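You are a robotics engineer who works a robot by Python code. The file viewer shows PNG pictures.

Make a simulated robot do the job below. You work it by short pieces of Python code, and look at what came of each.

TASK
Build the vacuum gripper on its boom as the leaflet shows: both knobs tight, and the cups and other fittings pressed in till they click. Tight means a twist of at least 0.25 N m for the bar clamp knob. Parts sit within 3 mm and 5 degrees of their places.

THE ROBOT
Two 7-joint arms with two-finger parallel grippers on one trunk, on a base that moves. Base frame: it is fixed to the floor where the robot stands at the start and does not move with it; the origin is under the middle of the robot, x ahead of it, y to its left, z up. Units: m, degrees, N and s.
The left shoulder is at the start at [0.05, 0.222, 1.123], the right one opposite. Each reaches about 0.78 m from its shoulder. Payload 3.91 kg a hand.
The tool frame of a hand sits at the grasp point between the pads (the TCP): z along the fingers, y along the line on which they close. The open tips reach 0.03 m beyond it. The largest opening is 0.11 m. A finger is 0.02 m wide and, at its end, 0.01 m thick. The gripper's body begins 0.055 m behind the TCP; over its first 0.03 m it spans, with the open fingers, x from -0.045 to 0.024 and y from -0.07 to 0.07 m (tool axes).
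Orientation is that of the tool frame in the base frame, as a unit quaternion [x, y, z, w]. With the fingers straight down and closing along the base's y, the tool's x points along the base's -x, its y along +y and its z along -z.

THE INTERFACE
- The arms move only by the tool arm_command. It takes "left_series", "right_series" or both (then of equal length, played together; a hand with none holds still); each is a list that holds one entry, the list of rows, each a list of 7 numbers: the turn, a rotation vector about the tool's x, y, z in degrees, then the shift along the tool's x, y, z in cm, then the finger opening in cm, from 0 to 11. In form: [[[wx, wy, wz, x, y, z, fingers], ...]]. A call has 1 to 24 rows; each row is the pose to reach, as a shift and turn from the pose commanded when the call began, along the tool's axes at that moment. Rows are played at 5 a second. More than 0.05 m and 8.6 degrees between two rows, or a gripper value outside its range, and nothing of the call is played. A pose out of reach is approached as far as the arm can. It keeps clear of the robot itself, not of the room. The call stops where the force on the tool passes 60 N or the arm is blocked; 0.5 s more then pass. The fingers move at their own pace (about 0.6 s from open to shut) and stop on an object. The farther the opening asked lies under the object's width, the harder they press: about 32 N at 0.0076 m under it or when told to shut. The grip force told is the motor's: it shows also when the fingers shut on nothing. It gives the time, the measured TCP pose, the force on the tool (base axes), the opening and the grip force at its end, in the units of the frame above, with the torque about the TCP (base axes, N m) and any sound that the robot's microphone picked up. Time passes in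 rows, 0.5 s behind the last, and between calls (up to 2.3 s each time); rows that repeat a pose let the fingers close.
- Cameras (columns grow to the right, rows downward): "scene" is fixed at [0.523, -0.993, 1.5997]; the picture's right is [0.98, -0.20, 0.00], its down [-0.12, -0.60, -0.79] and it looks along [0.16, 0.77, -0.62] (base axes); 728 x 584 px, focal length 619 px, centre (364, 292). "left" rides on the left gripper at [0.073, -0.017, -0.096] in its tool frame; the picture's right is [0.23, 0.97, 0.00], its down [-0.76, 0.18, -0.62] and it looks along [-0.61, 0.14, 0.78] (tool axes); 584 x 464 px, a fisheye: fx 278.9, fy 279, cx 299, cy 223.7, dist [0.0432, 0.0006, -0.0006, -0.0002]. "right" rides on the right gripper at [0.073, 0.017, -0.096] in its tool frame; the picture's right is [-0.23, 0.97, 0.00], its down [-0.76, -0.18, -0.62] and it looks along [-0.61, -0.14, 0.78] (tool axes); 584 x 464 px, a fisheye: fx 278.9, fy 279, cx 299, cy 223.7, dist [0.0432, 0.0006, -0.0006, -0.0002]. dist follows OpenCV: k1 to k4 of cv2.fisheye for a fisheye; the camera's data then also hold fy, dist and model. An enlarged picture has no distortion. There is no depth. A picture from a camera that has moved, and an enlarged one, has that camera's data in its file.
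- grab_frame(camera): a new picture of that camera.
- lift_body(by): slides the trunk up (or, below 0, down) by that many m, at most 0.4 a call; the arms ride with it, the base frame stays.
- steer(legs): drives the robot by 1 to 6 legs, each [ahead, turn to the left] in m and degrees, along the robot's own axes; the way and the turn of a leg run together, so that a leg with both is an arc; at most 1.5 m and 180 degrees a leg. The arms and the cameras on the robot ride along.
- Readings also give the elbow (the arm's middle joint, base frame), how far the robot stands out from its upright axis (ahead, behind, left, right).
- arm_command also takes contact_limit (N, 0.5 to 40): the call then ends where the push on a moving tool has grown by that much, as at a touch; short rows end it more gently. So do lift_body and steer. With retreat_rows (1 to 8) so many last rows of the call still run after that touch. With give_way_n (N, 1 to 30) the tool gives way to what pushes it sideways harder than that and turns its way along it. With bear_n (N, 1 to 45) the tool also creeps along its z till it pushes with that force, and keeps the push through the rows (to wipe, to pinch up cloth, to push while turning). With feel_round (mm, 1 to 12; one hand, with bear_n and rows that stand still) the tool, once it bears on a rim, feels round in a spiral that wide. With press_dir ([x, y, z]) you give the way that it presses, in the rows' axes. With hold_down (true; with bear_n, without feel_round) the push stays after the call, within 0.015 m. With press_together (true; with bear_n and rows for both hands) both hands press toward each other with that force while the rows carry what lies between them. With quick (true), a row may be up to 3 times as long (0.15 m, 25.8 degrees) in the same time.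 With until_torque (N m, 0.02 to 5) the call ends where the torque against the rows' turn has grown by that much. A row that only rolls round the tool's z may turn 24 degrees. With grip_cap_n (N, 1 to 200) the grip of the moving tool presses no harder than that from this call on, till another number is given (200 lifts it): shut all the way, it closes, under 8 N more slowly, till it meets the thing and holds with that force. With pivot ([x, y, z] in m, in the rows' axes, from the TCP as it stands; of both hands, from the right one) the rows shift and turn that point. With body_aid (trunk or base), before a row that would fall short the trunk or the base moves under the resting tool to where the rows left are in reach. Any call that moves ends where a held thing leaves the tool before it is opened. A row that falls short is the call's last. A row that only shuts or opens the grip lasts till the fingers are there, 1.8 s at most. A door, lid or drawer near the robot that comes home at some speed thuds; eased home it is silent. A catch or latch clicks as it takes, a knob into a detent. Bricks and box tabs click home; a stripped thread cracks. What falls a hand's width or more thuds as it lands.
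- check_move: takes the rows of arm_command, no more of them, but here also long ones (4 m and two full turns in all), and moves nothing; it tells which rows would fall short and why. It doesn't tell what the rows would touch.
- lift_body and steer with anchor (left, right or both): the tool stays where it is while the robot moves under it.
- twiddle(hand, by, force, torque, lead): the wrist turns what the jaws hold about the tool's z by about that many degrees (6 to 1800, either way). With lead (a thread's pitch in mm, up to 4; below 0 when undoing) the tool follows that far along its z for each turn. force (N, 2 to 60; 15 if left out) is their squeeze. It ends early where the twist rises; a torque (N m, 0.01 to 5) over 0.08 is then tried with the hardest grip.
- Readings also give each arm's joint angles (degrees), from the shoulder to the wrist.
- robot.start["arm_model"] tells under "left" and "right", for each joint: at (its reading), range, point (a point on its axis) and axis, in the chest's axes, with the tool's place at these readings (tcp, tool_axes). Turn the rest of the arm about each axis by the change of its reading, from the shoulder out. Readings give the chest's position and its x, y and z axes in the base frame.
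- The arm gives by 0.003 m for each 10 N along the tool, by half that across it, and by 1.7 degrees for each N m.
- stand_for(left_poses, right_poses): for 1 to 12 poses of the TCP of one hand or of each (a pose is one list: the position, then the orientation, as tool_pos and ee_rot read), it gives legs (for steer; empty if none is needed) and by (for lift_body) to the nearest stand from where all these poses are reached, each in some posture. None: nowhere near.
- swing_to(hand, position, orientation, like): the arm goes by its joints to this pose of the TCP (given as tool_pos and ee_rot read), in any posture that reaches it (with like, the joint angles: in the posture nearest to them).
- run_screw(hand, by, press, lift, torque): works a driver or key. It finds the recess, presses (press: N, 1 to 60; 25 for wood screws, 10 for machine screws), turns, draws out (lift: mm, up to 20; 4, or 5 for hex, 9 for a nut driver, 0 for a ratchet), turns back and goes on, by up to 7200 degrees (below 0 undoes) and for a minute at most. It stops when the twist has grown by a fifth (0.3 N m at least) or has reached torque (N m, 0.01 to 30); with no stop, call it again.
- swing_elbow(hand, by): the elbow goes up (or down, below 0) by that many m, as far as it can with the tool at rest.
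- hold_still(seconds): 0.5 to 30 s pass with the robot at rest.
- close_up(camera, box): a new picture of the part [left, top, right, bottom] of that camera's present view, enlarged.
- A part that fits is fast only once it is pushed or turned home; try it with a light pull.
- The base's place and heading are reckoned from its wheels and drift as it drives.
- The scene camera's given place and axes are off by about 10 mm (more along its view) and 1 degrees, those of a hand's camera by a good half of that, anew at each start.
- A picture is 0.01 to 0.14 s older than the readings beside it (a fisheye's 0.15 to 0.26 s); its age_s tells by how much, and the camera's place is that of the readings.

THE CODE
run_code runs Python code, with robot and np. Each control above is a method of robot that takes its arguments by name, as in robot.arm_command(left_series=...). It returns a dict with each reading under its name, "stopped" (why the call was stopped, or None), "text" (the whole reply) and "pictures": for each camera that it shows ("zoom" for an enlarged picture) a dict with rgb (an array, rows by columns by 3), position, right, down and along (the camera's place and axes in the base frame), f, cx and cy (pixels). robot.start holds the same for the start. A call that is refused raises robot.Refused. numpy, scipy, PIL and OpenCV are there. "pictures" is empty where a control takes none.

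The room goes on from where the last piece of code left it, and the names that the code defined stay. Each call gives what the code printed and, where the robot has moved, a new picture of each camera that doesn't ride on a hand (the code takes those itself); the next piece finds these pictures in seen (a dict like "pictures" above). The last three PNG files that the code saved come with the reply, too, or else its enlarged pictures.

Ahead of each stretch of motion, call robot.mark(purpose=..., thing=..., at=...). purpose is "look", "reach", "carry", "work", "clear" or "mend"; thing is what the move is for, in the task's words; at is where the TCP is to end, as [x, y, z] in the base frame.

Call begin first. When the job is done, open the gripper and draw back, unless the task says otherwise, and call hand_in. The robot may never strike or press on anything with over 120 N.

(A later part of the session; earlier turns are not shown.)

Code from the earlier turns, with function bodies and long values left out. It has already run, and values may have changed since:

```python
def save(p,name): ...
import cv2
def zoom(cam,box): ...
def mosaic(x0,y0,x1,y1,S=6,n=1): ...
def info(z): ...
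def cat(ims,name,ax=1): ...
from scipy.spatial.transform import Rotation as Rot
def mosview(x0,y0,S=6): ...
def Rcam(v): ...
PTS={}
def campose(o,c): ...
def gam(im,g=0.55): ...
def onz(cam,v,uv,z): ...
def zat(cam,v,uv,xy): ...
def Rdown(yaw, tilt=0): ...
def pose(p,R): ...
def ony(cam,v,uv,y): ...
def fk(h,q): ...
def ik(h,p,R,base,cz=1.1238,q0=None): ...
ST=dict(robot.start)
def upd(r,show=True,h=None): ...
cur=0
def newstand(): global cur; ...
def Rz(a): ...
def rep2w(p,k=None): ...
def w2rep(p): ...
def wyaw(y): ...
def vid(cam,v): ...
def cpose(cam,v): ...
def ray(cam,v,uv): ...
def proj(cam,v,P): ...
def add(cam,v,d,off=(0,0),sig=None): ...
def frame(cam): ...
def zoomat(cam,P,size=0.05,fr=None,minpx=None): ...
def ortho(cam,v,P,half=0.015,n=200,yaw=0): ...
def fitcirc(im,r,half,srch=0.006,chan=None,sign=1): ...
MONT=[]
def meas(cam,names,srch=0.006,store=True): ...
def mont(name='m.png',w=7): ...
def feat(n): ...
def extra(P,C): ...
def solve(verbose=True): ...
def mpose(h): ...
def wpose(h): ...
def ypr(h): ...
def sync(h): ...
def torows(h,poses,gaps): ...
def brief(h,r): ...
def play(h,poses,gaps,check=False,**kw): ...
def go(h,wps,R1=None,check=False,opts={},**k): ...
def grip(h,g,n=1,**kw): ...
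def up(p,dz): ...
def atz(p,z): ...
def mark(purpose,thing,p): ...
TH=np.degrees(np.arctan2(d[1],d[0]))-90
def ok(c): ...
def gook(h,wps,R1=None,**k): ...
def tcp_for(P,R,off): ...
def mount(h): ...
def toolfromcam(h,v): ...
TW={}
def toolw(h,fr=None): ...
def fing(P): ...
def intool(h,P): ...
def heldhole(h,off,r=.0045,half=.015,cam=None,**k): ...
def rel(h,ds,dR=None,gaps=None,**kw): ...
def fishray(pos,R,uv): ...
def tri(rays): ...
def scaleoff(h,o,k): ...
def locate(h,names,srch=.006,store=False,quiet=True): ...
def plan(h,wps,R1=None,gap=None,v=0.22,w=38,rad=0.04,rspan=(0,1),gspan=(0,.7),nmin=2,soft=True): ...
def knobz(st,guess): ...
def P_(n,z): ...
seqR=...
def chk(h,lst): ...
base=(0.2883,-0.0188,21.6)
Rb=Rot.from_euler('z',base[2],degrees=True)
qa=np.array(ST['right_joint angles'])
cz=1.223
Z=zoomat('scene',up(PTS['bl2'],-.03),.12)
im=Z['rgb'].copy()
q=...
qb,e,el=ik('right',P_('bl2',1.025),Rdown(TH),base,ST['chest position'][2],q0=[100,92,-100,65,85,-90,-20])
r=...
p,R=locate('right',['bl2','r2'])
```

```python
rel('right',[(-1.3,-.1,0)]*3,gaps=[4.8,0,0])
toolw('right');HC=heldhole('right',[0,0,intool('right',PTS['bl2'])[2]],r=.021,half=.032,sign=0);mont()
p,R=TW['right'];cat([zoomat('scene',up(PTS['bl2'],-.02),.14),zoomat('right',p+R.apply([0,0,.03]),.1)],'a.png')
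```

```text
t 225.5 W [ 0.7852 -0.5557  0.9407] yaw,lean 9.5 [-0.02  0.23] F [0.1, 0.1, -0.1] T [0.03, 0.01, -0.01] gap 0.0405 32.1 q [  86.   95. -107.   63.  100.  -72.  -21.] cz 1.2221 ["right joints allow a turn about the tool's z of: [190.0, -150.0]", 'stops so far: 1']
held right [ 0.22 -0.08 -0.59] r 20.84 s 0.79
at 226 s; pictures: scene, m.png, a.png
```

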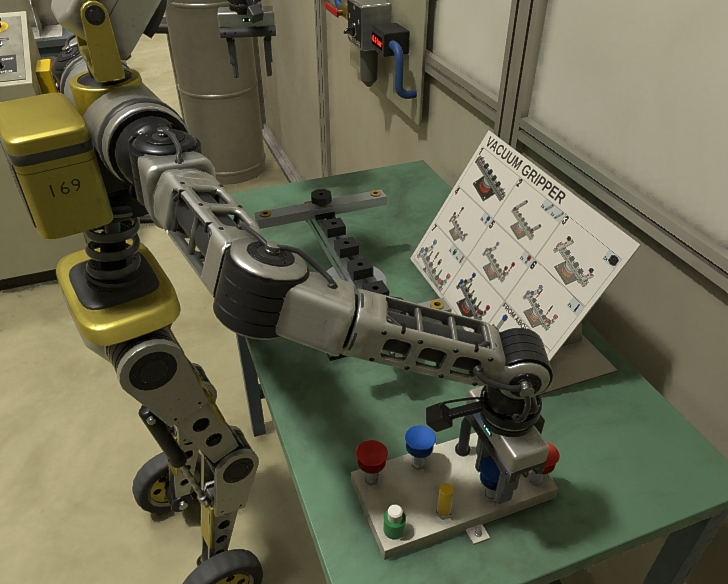

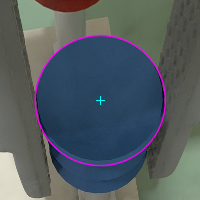

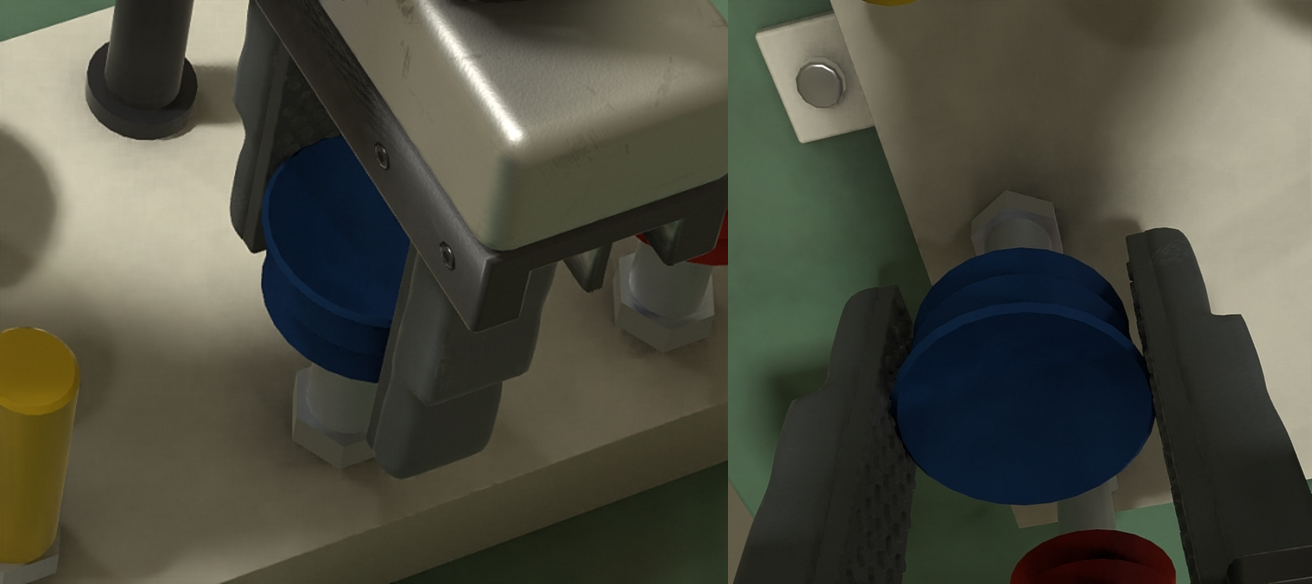

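```python
ZC0=zoom('right',[250,125,350,225]);ZC0['stand']=cur
mark('carry','blue cup',up(PTS['so2'],.059))
gook('right',[atz(wpose('right')[0],1.115),P_('so2',1.112),P_('so2',1.091)],Rdown(TH),rad=[.07,.02],v=.24)
HC=heldhole('right',HC,r=.021,half=.032,sign=0)
p,R=locate('right',['so2']);mont()
ZC1=zoom('right',[250,125,350,225]);ZC1['stand']=cur
cat([ZC0,ZC1],'b.png');cat([zoomat('scene',up(PTS['so2'],.03),.2),np.pad(frame('right')['rgb'],((0,120),(0,0),(0,0)))],'a.png')
```

```text
rows 21
every row is in reach
rows 21
t 230.0 W [0.7626 0.0666 1.0905] yaw,lean 9.38 [-0.02  0.23] F [-0.2, -0.3, -0.8] T [-0.01, -0.03, 0.02] gap 0.0405 32.2 q [ 97.  28. -89.  90.  96. -94.  74.] cz 1.2224 ["right joints allow a turn about the tool's z of: [100.0, -240.0]", 'stops so far: 1']
held right [ 0.11  0.25 -0.59] r 20.69 s 0.86
locate ['so2'] [0.02] view [ 0.3 -2.8  0.2] [-0.01 -0.04 -0.01] tool [0.7636 0.0656 1.0906]
at 230 s; pictures: scene, m.png, b.png, a.png
```

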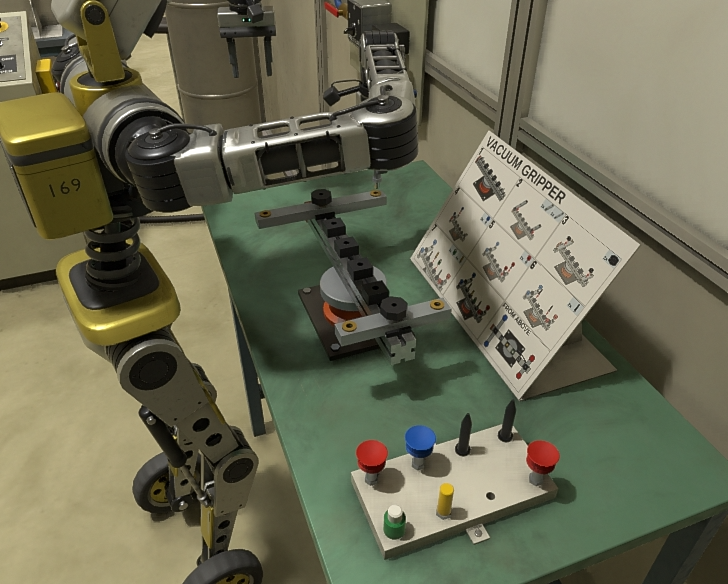

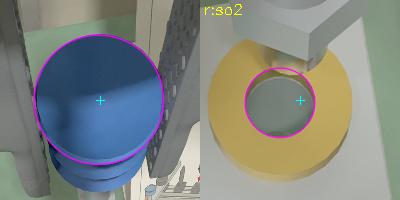

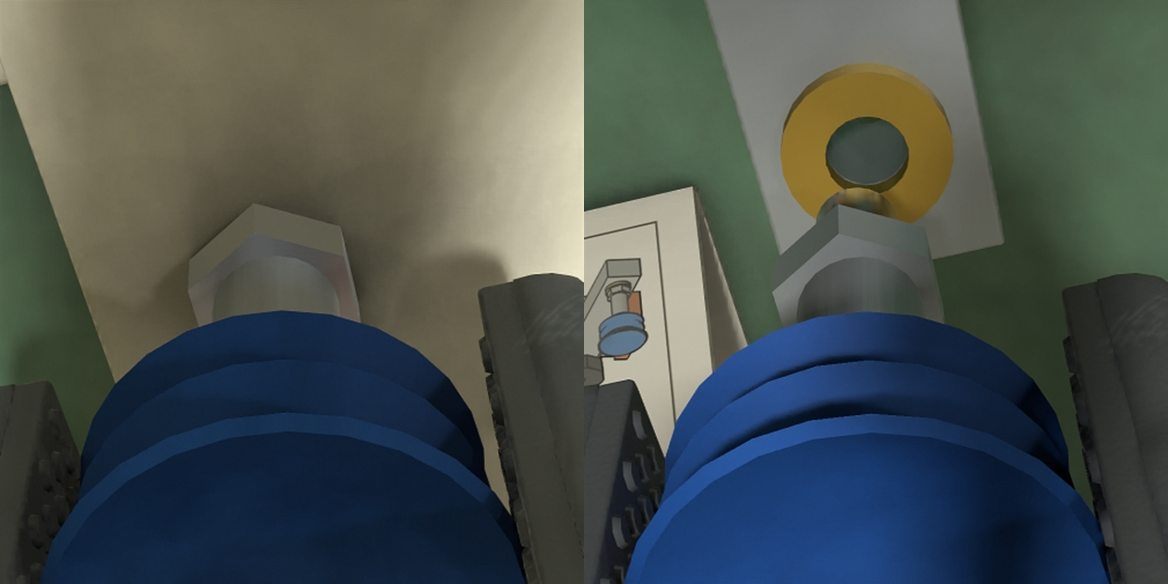

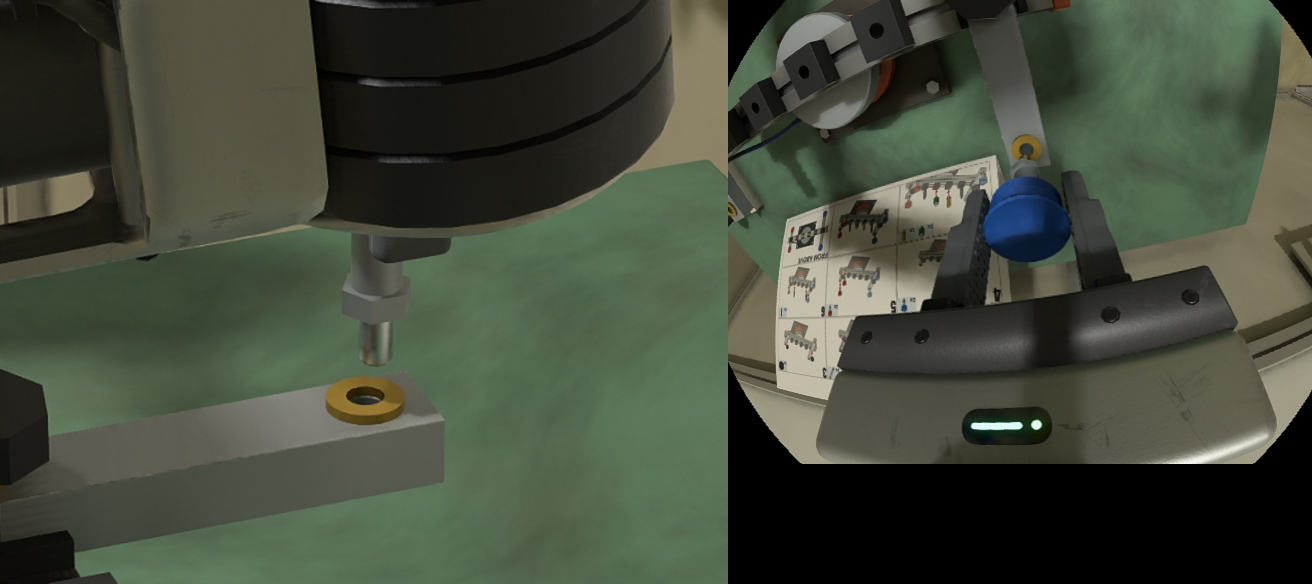

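```python
def overlay(cam,Z,circs):
    im=gam(Z['rgb'],.8).copy();a=np.linspace(0,6.283,60)
    for C,r,col in circs:
        q=proj(cam,Z,C+np.c_[r*np.cos(a),r*np.sin(a),0*a]);cv2.polylines(im,[(q*16).astype(np.int32)],True,col,1,cv2.LINE_AA,4)
    return im
def aim(sock,seatoff,marks,L=.016,name='a.png'):
    p,R=locate('right',marks);seat=p+R.apply(seatoff);tip=p+R.apply(np.array(seatoff)+[0,0,L])
    print('tip - socket',((tip-PTS[sock])*1000).round(2),'lean',np.degrees(R.as_matrix()[:2,2]).round(2))
    cs=[(seat,.005,(255,255,0)),(tip,.005,(255,0,255)),(PTS[sock],.0052,(0,255,255))];C=(seat+PTS[sock])/2
    cat([overlay('scene',zoomat('scene',C,.05,minpx=22),cs),overlay('right',zoomat('right',C,.04,minpx=30),cs)],name)
    return (tip-PTS[sock])*1000
SEAT=HC+[0,0,.059]
e=aim('so2',SEAT,['so2','b1','b2','b3']);mont()
```

```text
locate ['so2', 'b1', 'b2', 'b3'] [0.06 0.03 0.05 0.03] view [-0.5 -2.7  1.8] [-0.01 -0.08  0.05] tool [0.7628 0.0656 1.0922]
tip - socket [ 1.7  -0.57 12.95] lean [-0.06  0.21]
at 230 s; pictures: a.png, m.png
```

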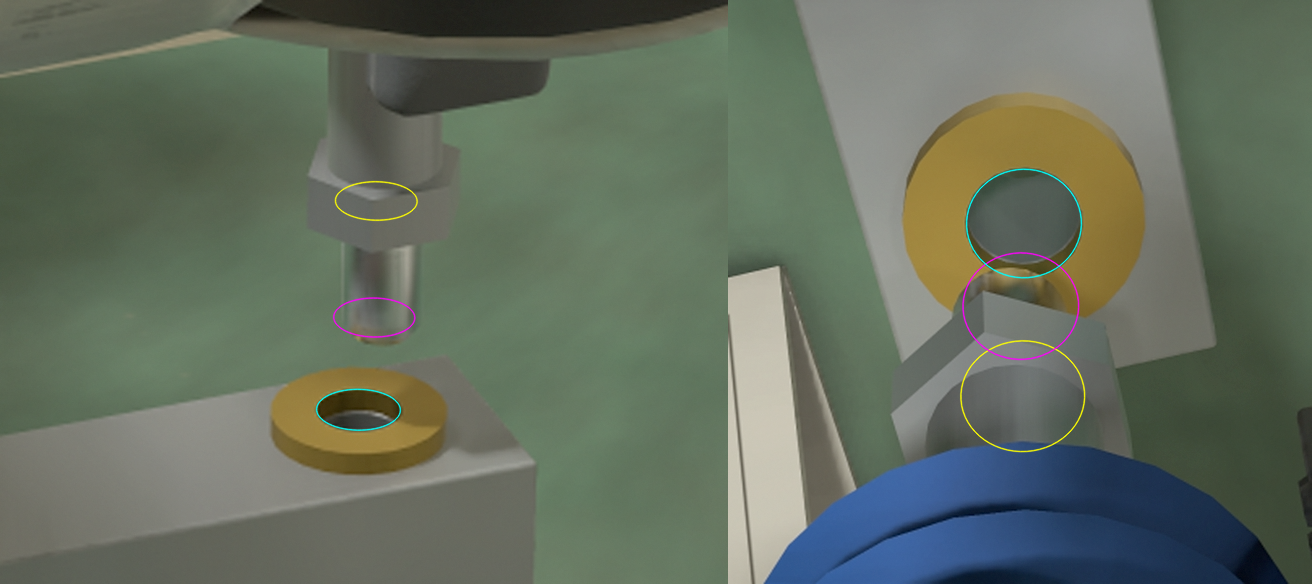

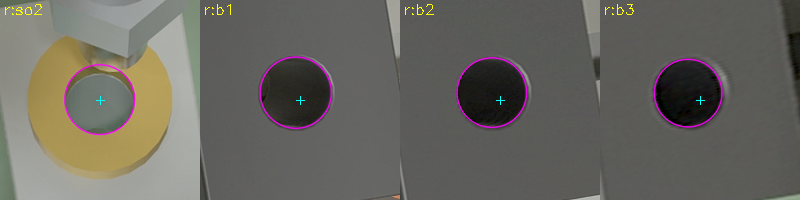

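```python
SEAT=HC+[-.0005,-.0011,.061]
rel('right',[(-2.0,1.4,-4),(-2.0,1.4,-7)])
e=aim('so2',SEAT,['so2','b1','b2','b3'],L=.015);mont()
```

```text
t 230.8 W [0.7604 0.0675 1.0843] yaw,lean 9.38 [0.1  0.24] F [0.7, -0.1, 0.0] T [-0.01, 0.0, 0.04] gap 0.0405 32.6 q [ 96.  28. -89.  90.  96. -94.  75.] cz 1.2224 ["right joints allow a turn about the tool's z of: [100.0, -240.0]", 'stops so far: 1']
locate ['so2', 'b1', 'b2', 'b3'] [0.09 0.06 0.05 0.03] view [ 0.8 -1.5  1.5] [-0.05 -0.11  0.1 ] tool [0.7606 0.0672 1.0853]
tip - socket [0.13 0.05 5.09] lean [-0.08  0.22]
at 231 s; pictures: scene, a.png, m.png
```

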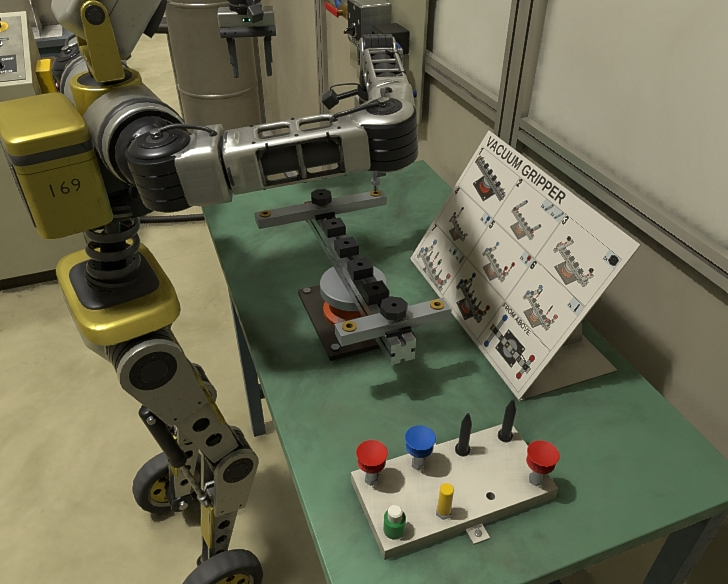

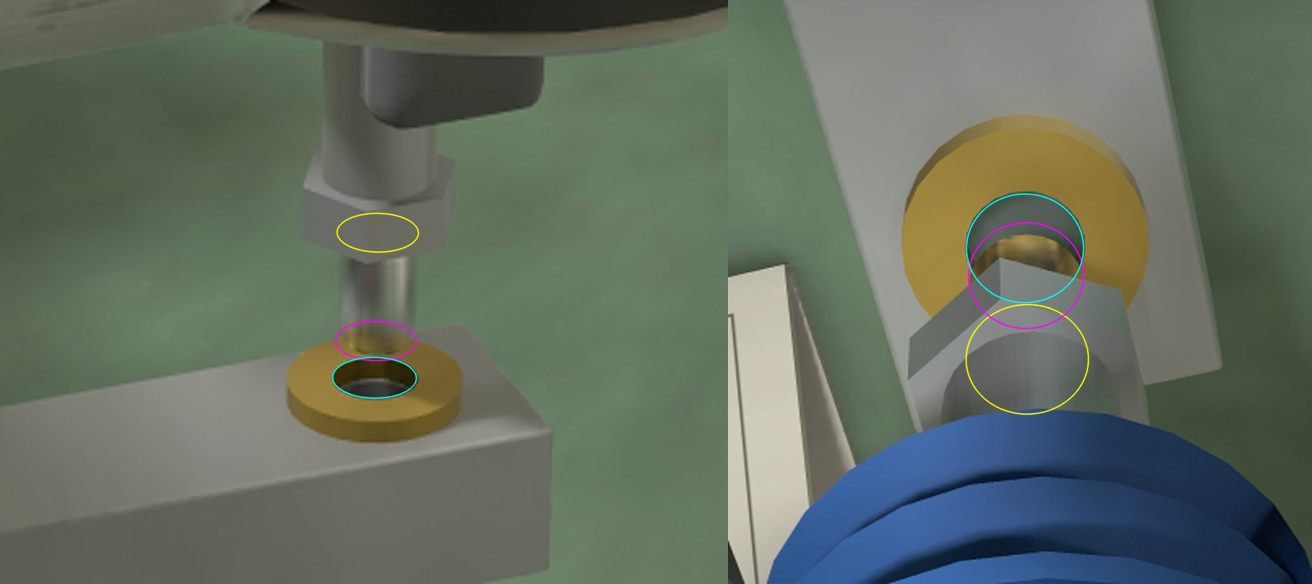

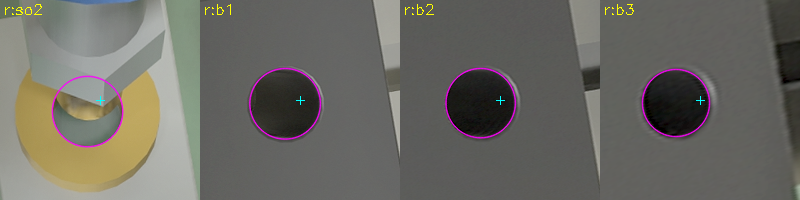

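```python
mark('work','blue cup',up(PTS['so2'],.06))
r=rel('right',[(-.1,0,-z) for z in [2.5,5,7,9,11,13,15,17,19,21,23]],contact_limit=7)
e=aim('so2',SEAT,['b1','b2','b3','b4'],L=.015);mont()
```

```text
t 233.5 W [0.7596 0.0686 1.064 ] yaw,lean 9.5 [-0.16  0.56] F [-0.5, 0.9, 1.2] T [0.07, 0.02, 0.01] gap 0.0405 32.4 q [ 94.  28. -90.  91.  94. -91.  75.] cz 1.2224 ["right joints allow a turn about the tool's z of: [100.0, -240.0]", 'heard: snap', 'stops so far: 1']
locate ['b1', 'b2', 'b3'] [0.04 0.05 0.12] view [ 0.1 -0.4  1.7] [-0.02 -0.12  0.01] tool [0.7604 0.0671 1.0651]
tip - socket [ -0.04   0.24 -15.18] lean [-0.07  0.47]
at 234 s; pictures: scene, a.png, m.png
```

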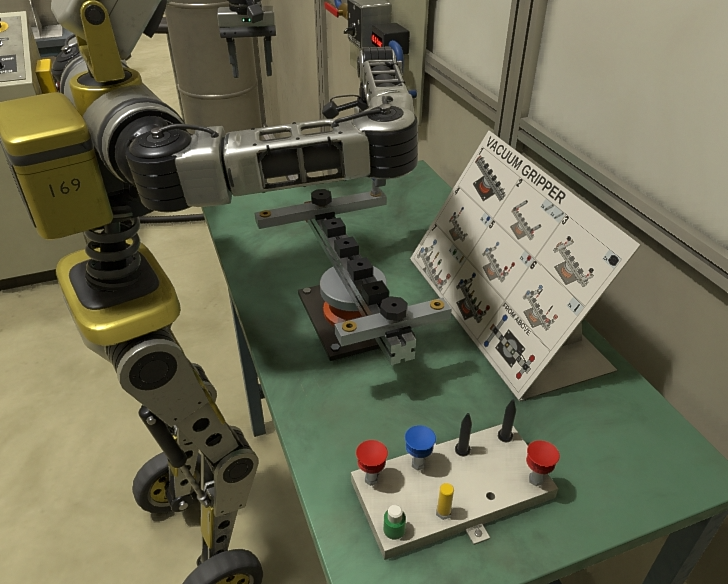

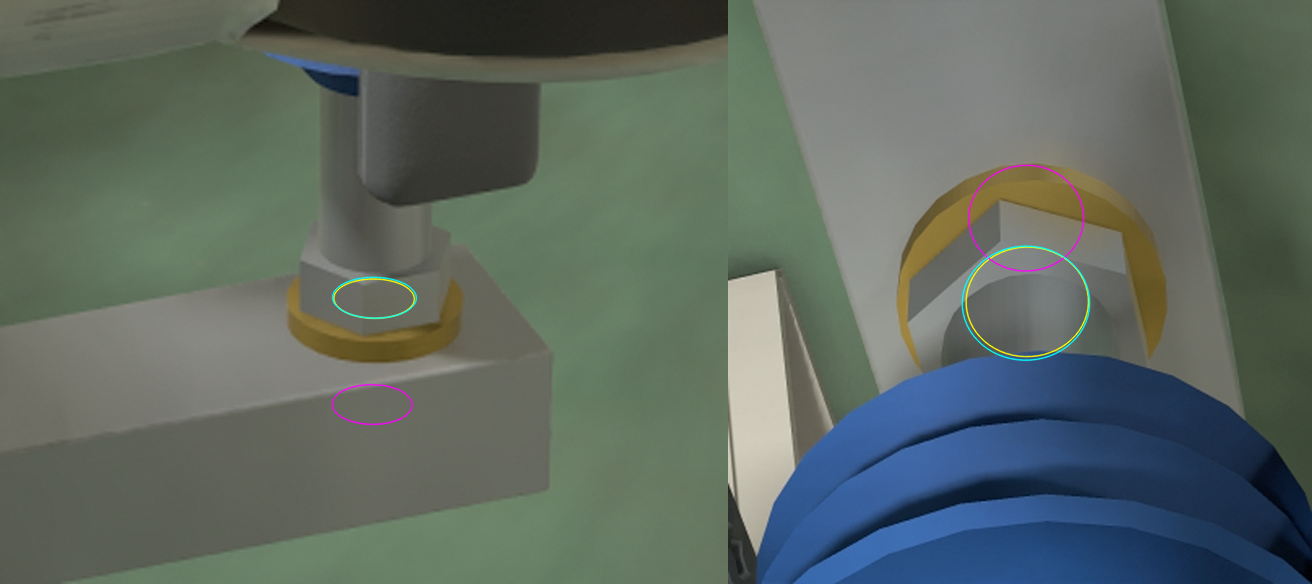

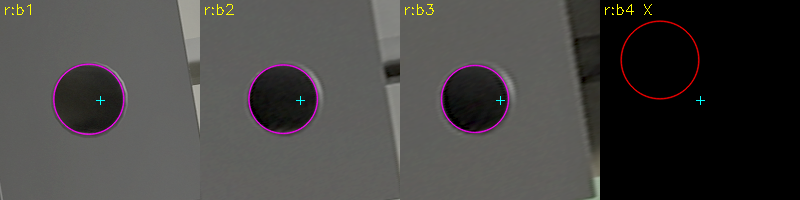

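```python
sync('right')
r=rel('right',[(0,0,2)]*3)
e=aim('so2',SEAT,['b1','b2','b3'],L=.015);MONT.clear()
```

```text
t 234.2 W [0.7596 0.0687 1.064 ] yaw,lean 9.38 [-0.14  0.33] F [0.6, -4.5, 0.7] T [0.73, 0.07, 0.02] gap 0.0405 32.0 q [ 94.  28. -90.  91.  94. -92.  75.] cz 1.2223 ["right joints allow a turn about the tool's z of: [100.0, -240.0]", 'stops so far: 1']
locate ['b1', 'b2', 'b3'] [0.03 0.02 0.07] view [ 0.2 -0.8  0. ] [-0.   -0.05  0.04] tool [0.7604 0.0669 1.0634]
tip - socket [ -0.05   0.01 -16.86] lean [-0.09  0.44]
at 234 s; pictures: scene, a.png
```

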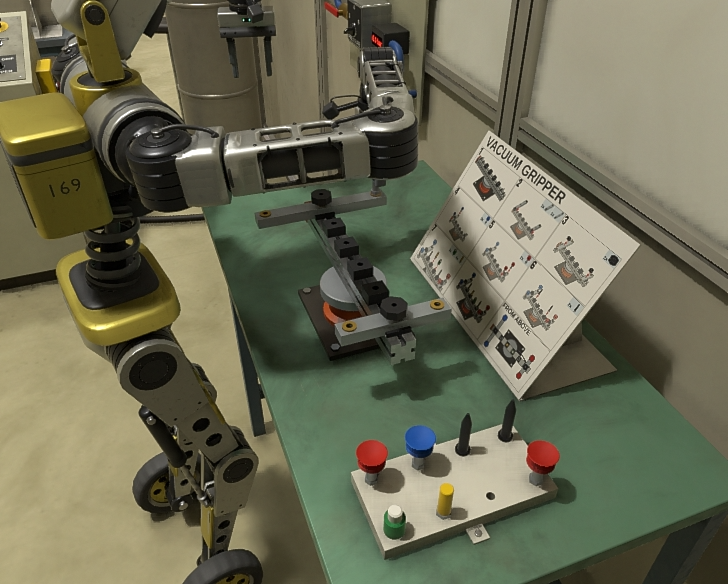

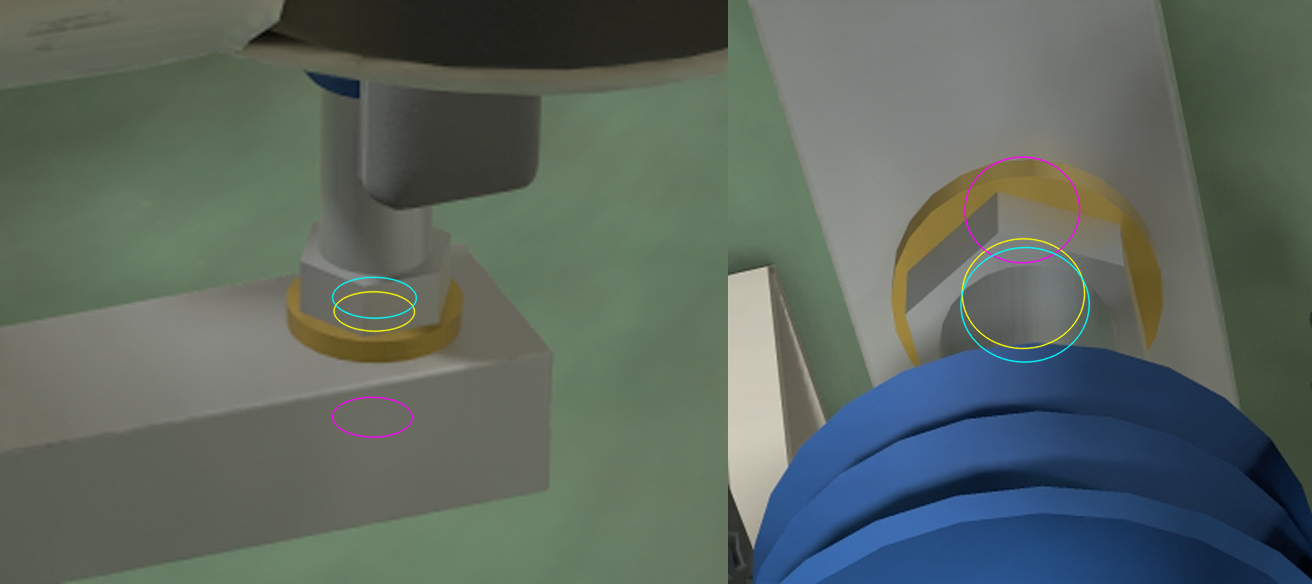

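```python
r=rel('right',[(0,-.4,2)]*2)
save(zoomat('scene',PTS['so2'],.05,minpx=22),'a.png')
```

```text
t 234.7 W [0.7596 0.0686 1.064 ] yaw,lean 9.5 [-0.04  0.46] F [-0.2, 2.6, -4.3] T [0.19, 0.01, 0.03] gap 0.0405 31.7 q [ 94.  28. -90.  91.  94. -92.  75.] cz 1.2225 ["right joints allow a turn about the tool's z of: [100.0, -240.0]", 'stops so far: 1']
at 235 s; pictures: scene, a.png
```

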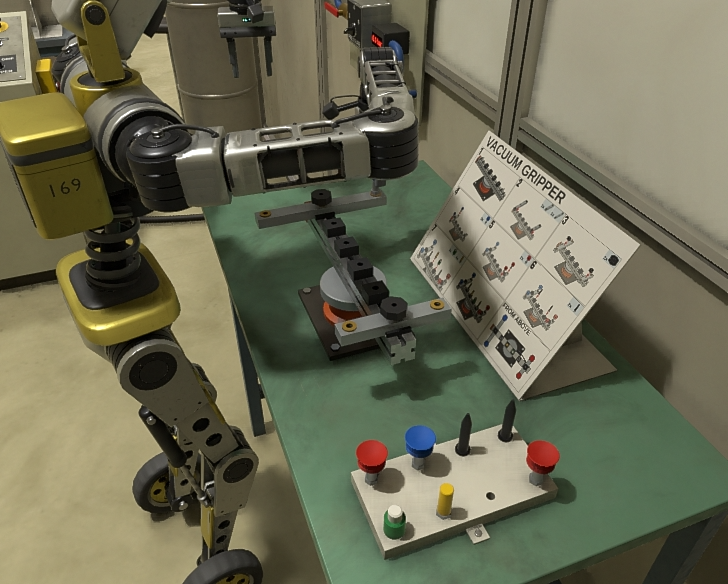

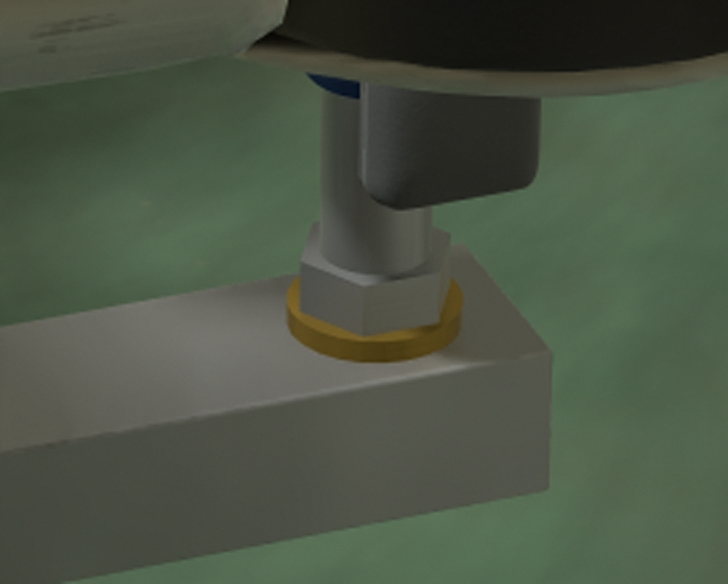

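```python
mark('clear','blue cup',P_('so2',1.125))
grip('right',5.8)
mark('reach','second blue cup',PTS['bl1'])
gook('right',[atz(wpose('right')[0],1.13),P_('bl1',1.08),P_('bl1',.95)],Rdown(TH),rad=[.025,.06],v=.24)
p,R=locate('right',['bl1','ye','r2','gr']);print((PTS['bl1']-p)*1000)
PTS['blA']=up(PTS['so2'],.06);PTS.update(meas('scene',['blA'],store=False));mont()
save(frame('right'),'a.png')
```

```text
t 235.7 W [0.7592 0.0677 1.0624] yaw,lean 9.5 [-0.04  0.46] F [0.3, 0.6, 0.2] T [0.05, 0.0, -0.02] gap 0.0583 0.0 q [ 94.  28. -90.  91.  94. -92.  75.] cz 1.2226 ["right joints allow a turn about the tool's z of: [100.0, -240.0]", 'stops so far: 1']
rows 20
every row is in reach
rows 20
t 239.9 W [ 0.7048 -0.4913  0.9516] yaw,lean 9.49 [ 0.38 -0.43] F [0.1, 0.9, 0.2] T [0.02, -0.02, 0.0] gap 0.0583 0.1 q [  96.  114. -109.   98.   85.  -77.   -3.] cz 1.223 ["right joints allow a turn about the tool's z of: [170.0, -170.0]", 'stops so far: 1']
locate ['bl1', 'ye', 'gr'] [0.05 0.06 0.06] view [-0.1 -0.1  3.7] [-0.05 -0.04  0.09] tool [ 0.7049 -0.4915  0.9549]
[ -0.9752   2.5612 -14.5034]
scene blA d [-0.38 -1.81] r 21.12 s 0.86
at 240 s; pictures: scene, m.png, a.png
```

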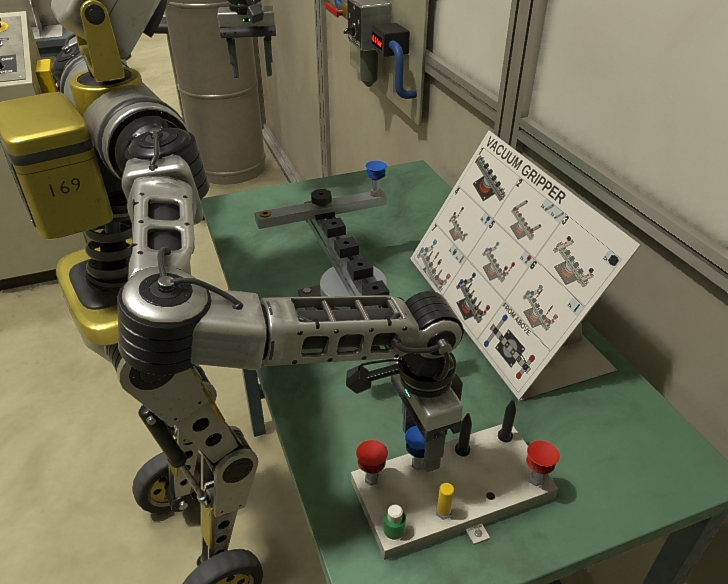

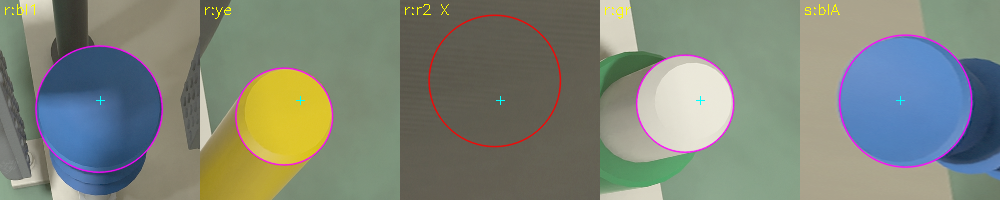

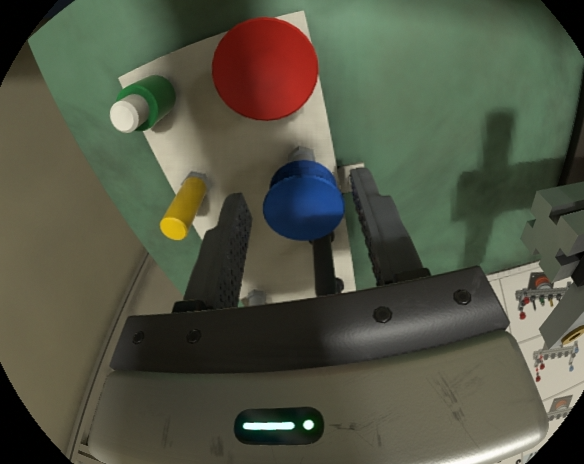

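```python
def finish_pick(n,marks,dz,zoff=0,pre=4.8,first=(0,0)):
    rel('right',[(first[0],first[1],-dz*.8),(first[0],first[1],-dz)])
    p,R=locate('right',marks);d=(up(PTS[n],zoff)-p)*1000;print('to go',d)
    assert np.linalg.norm(d)<6
    rel('right',[(d[0]*.7,d[1]*.8,d[2]*.5)]*3,gaps=[pre,0,0])
def cuphold():
    o=heldhole('right',[0,0,0],r=.021,half=.032,sign=0)
    p,R=TW['right'];P=p+R.apply(o);v=zoomat('right',P,.08);_,rr,_,_=fitcirc(ortho('right',v,P,.032),.021,.032,sign=0,srch=.002)
    o=scaleoff('right',o,.02095/rr);print('rim',o*1000);return o
finish_pick('bl1',['bl1','ye','gr','r1'],10,first=(-.3,1))
HC=cuphold();locate('right',['ye','gr','r1']);SEAT=intool('right',up(PTS['bl1'],-.059));print(SEAT*1000);mont()
ZC0=zoom('right',[250,125,350,225]);cat([ZC1,ZC0],'b.png')
```

```text
t 240.8 W [ 0.7065 -0.4897  0.9412] yaw,lean 9.27 [ 0.38 -0.43] F [-0.3, -0.8, 0.1] T [0.01, 0.04, 0.02] gap 0.0583 0.1 q [  96.  114. -111.   98.   85.  -75.   -2.] cz 1.223 ["right joints allow a turn about the tool's z of: [170.0, -170.0]", 'stops so far: 1']
locate ['bl1', 'ye', 'gr', 'r1'] [0.04 0.08 0.01 0.02] view [-1.1 -0.2  1.6] [-0.   -0.05  0.07] tool [ 0.7046 -0.4897  0.942 ]
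to go [-0.7027  0.8351 -1.5708]
t 241.7 W [ 0.7041 -0.4897  0.9416] yaw,lean 9.27 [ 0.38 -0.43] F [0.7, 0.7, -0.1] T [-0.04, 0.0, 0.0] gap 0.0407 32.5 q [  96.  114. -111.   98.   85.  -75.   -2.] cz 1.223 ["right joints allow a turn about the tool's z of: [170.0, -170.0]", 'stops so far: 1']
held right [ 0.86  0.13 -0.01] r 20.77 s 0.78
rim [ 0.0531 -0.0481  0.9494]
locate ['ye', 'gr', 'r1'] [0.08 0.05 0.05] view [-0.9  0.8  0.1] [-0.01 -0.07  0.12] tool [ 0.7047 -0.4891  0.941 ]
[ 0.9672  0.7975 59.5808]
at 242 s; pictures: scene, m.png, b.png
```

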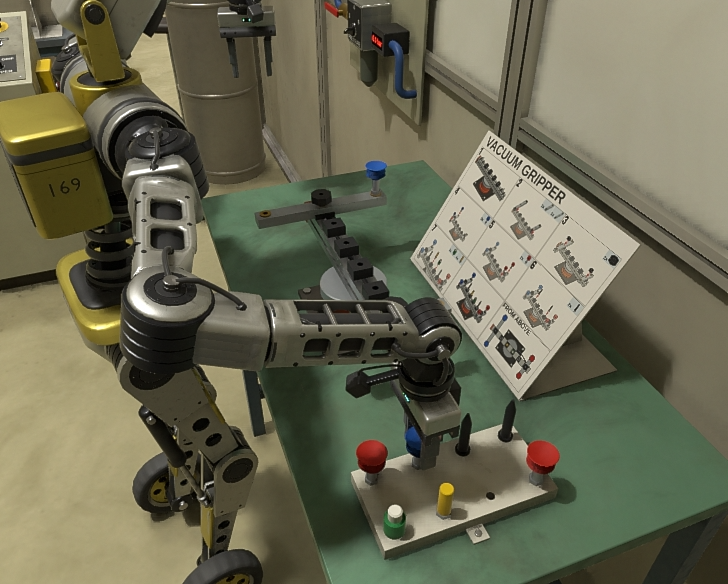

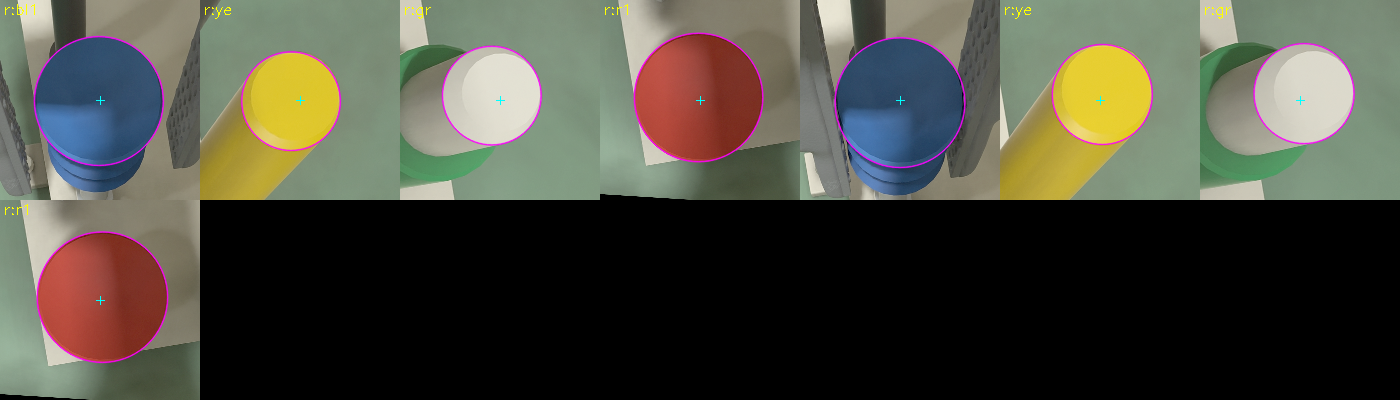

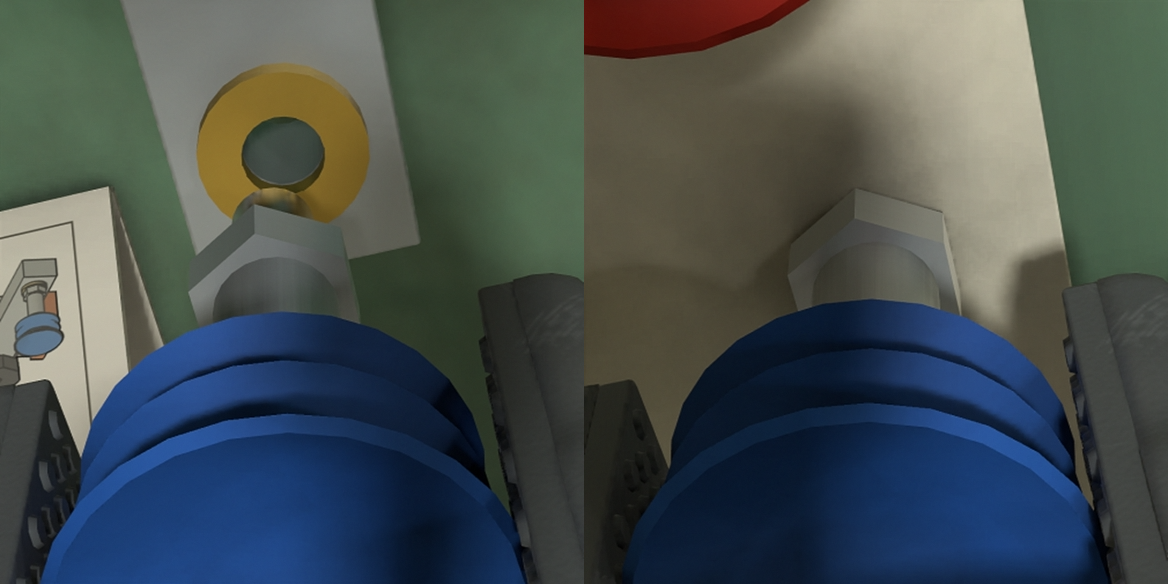

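```python
def upright(yaw,a):
    a=np.array(a)/np.linalg.norm(a);return Rdown(yaw)*Rot.from_rotvec(np.cross(a,[0,0,1]))
AX=np.array([0,0,1.])
def aim(sock,seatoff,marks,L=.015,name='a.png'):
    p,R=locate('right',marks);seat=p+R.apply(seatoff);tip=p+R.apply(np.array(seatoff)+AX/AX[2]*L)
    print('tip - socket',((tip-PTS[sock])*1000).round(2),'lean',np.degrees(R.apply(AX/AX[2])[:2]).round(2))
    cs=[(seat,.0047,(255,255,0)),(tip+[0,0,.002],.0047,(255,0,255)),(PTS[sock],.0052,(0,255,255))];C=(seat+PTS[sock])/2
    cat([overlay('scene',zoomat('scene',C,.05,minpx=22),cs),overlay('right',zoomat('right',C,.04,minpx=30),cs)],name)
    return (tip-PTS[sock])*1000
SEAT=np.array([.001,.0011,.0595]);AX=np.array([.5,.9,59])
R1=upright(TH+35,AX);tg=tcp_for(PTS['so1'],R1,SEAT)
mark('carry','second blue cup',tg)
gook('right',[atz(wpose('right')[0],1.115),[.69,-.07,1.115],atz(tg,1.11),up(tg,.026)],R1,rad=[.07,.1,.02],v=.24,rspan=(.15,.9))
cuphold()
e=aim('so1',SEAT,['so1','kk1','b1','b2']);mont();save(frame('right'),'b.png')
```

```text
rows 20
every row is in reach
rows 20
t 246.0 W [0.5396 0.0319 1.0874] yaw,lean 44.62 [ 1.07 -0.8 ] F [-0.5, 0.3, -1.0] T [-0.02, 0.03, -0.03] gap 0.0407 31.7 q [ 98.  24. -84. 132. 101. -93.  86.] cz 1.2227 ["right joints allow a turn about the tool's z of: [90.0, -260.0]", 'stops so far: 1']
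held right [ 0.75  0.03 -0.  ] r 20.8 s 0.68
rim [ 0.3335 -0.0613  0.4955]
locate ['b1', 'b2'] [0.01 0.04] view [ 0.8 -1.8  1.8] [-0.02 -0.07 -0.01] tool [0.5413 0.0298 1.0881]
tip - socket [ 1.05 -1.46  8.75] lean [ 0.11 -0.54]
at 246 s; pictures: scene, a.png, m.png, b.png
```

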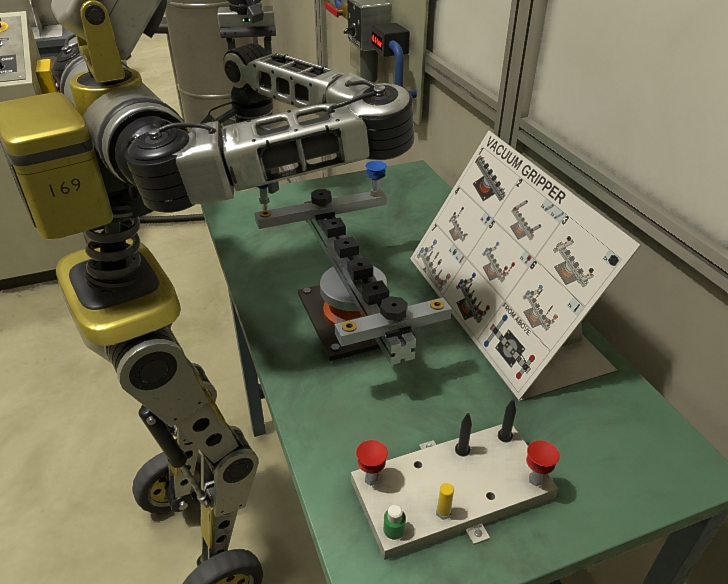

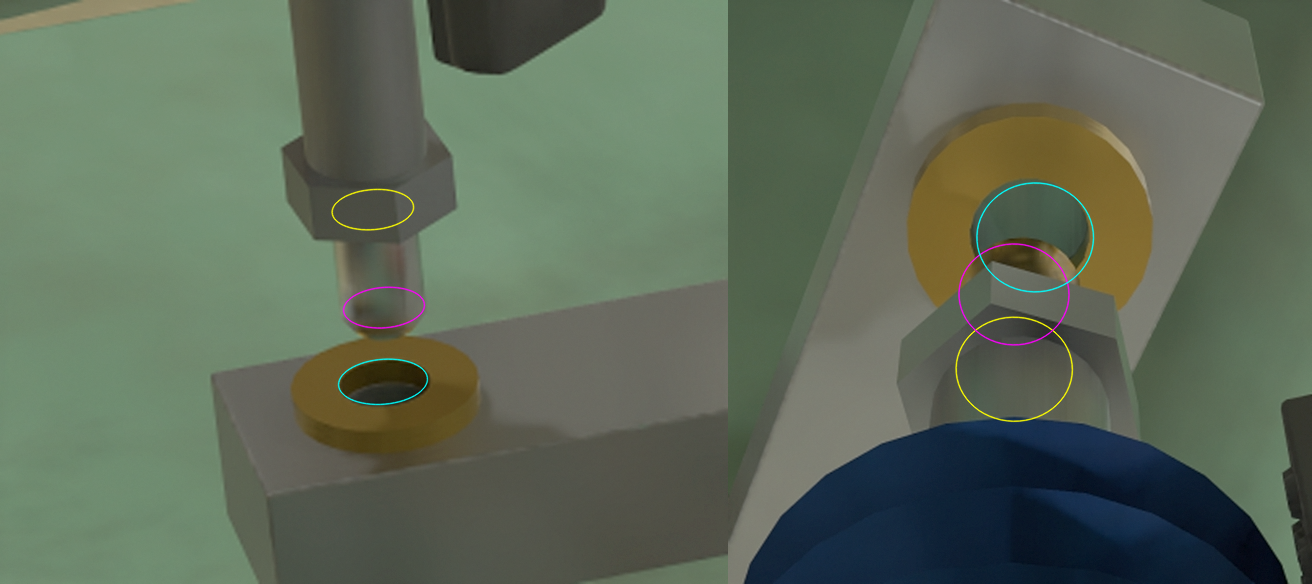

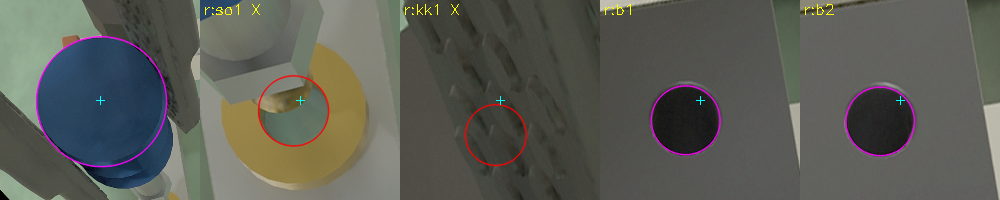

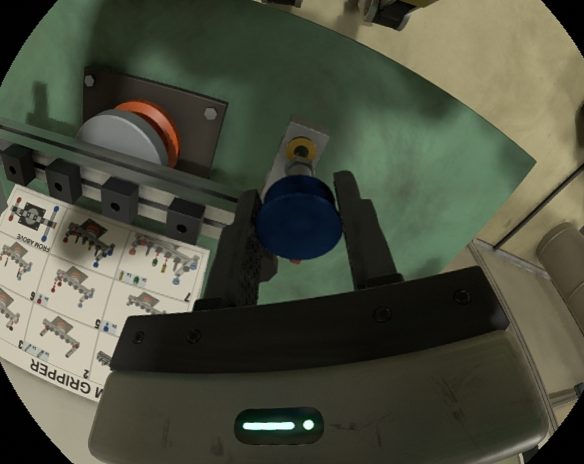

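```python
def press(dx,dy,togo,limit=12):
    zs=[];z=0
    while z<togo+2.4:
        z=min(z+2.5,togo+2.5);zs.append(z)
    return rel('right',[(dx,dy,-z) for z in zs],contact_limit=limit)
mark('work','second blue cup',tg)
r=press(-.4,.35,23)
e=aim('so1',SEAT,['b1','b2','b3']);MONT.clear()
```

```text
t 248.4 W [0.5387 0.0305 1.0644] yaw,lean 44.62 [ 1.12 -0.9 ] F [-2.9, 0.4, 4.1] T [-0.08, 0.0, -0.06] gap 0.0407 32.0 q [ 96.  24. -87. 133.  97. -92.  87.] cz 1.2228 ["right joints allow a turn about the tool's z of: [90.0, -260.0]", 'heard: snap', 'stops so far: 1']
locate ['b1', 'b2', 'b3'] [0.11 0.01 0.13] view [-0.5 -2.   0.9] [-0.02 -0.04  0.15] tool [0.5405 0.03   1.0646]
tip - socket [  0.38  -1.27 -14.72] lean [ 0.25 -0.54]
at 248 s; pictures: scene, a.png
```

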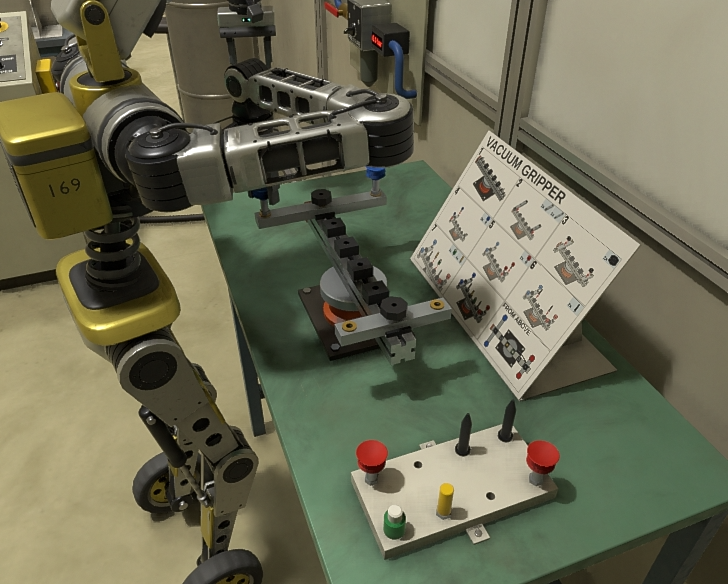

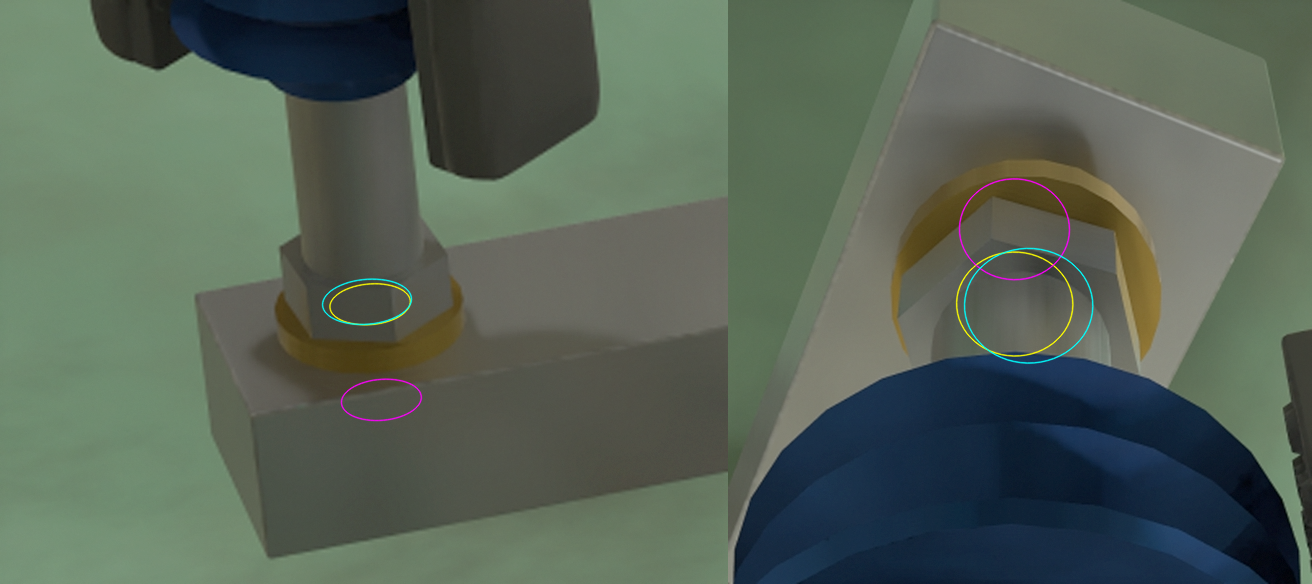

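```python
def pull():
    z0=ST['right_tool_pos'][2];f=max(ST['right_wrist_force'][2],0)
    r=rel('right',[(0,0,(f+5)/2.4)]*2);dz=(ST['right_tool_pos'][2]-z0)*1000
    print('pull',ST['right_wrist_force'][2],'rose',round(dz,1));return ST['right_wrist_force'][2]<-2.5 and dz<2
assert pull()
mark('clear','second blue cup',P_('so1',1.13))
grip('right',5.8)
mark('reach','red cup',PTS['r2'])
gook('right',[atz(wpose('right')[0],1.13),[.69,-.07,1.12],P_('r2',1.06),P_('r2',.95)],Rdown(TH),rad=[.025,.1,.06],v=.245,rspan=(.1,.8))
p,R=locate('right',['r2','ye']);print((PTS['r2']-p)*1000)
PTS['blB']=up(PTS['so1'],.059);PTS.update(meas('scene',['blB'],store=False));mont()
save(frame('right'),'a.png')
```

```text
t 248.9 W [0.5387 0.0305 1.0644] yaw,lean 44.62 [ 1.12 -0.9 ] F [-2.6, 1.2, -4.9] T [-0.03, -0.05, -0.01] gap 0.0407 32.1 q [ 96.  24. -87. 133.  97. -92.  87.] cz 1.2225 ["right joints allow a turn about the tool's z of: [90.0, -260.0]", 'stops so far: 1']
pull -4.9 rose 0.0
t 249.9 W [0.5387 0.0306 1.0644] yaw,lean 44.62 [ 1.12 -0.9 ] F [0.3, 0.8, -0.5] T [-0.03, -0.01, -0.04] gap 0.0584 0.0 q [ 96.  24. -87. 133.  97. -92.  87.] cz 1.2227 ["right joints allow a turn about the tool's z of: [130.0, -260.0]", 'stops so far: 1']
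rows 21
every row is in reach
rows 21
t 254.3 W [ 0.8567 -0.548   0.9541] yaw,lean 9.61 [ 0.15 -0.45] F [-0.4, 0.0, 0.5] T [-0.03, 0.02, 0.02] gap 0.0584 0.0 q [ 74.  79. -89.  41.  99. -78. -26.] cz 1.222 ["right joints allow a turn about the tool's z of: [200.0, -140.0]", 'stops so far: 1']
locate ['r2'] [0.02] view [ 1.5 -4.   1.2] [-0.03 -0.03 -0.  ] tool [ 0.8582 -0.5493  0.955 ]
[ -3.0927   4.4111 -14.5868]
scene blB d [0.32 0.23] r 20.94 s 0.72
at 254 s; pictures: scene, m.png, a.png
```

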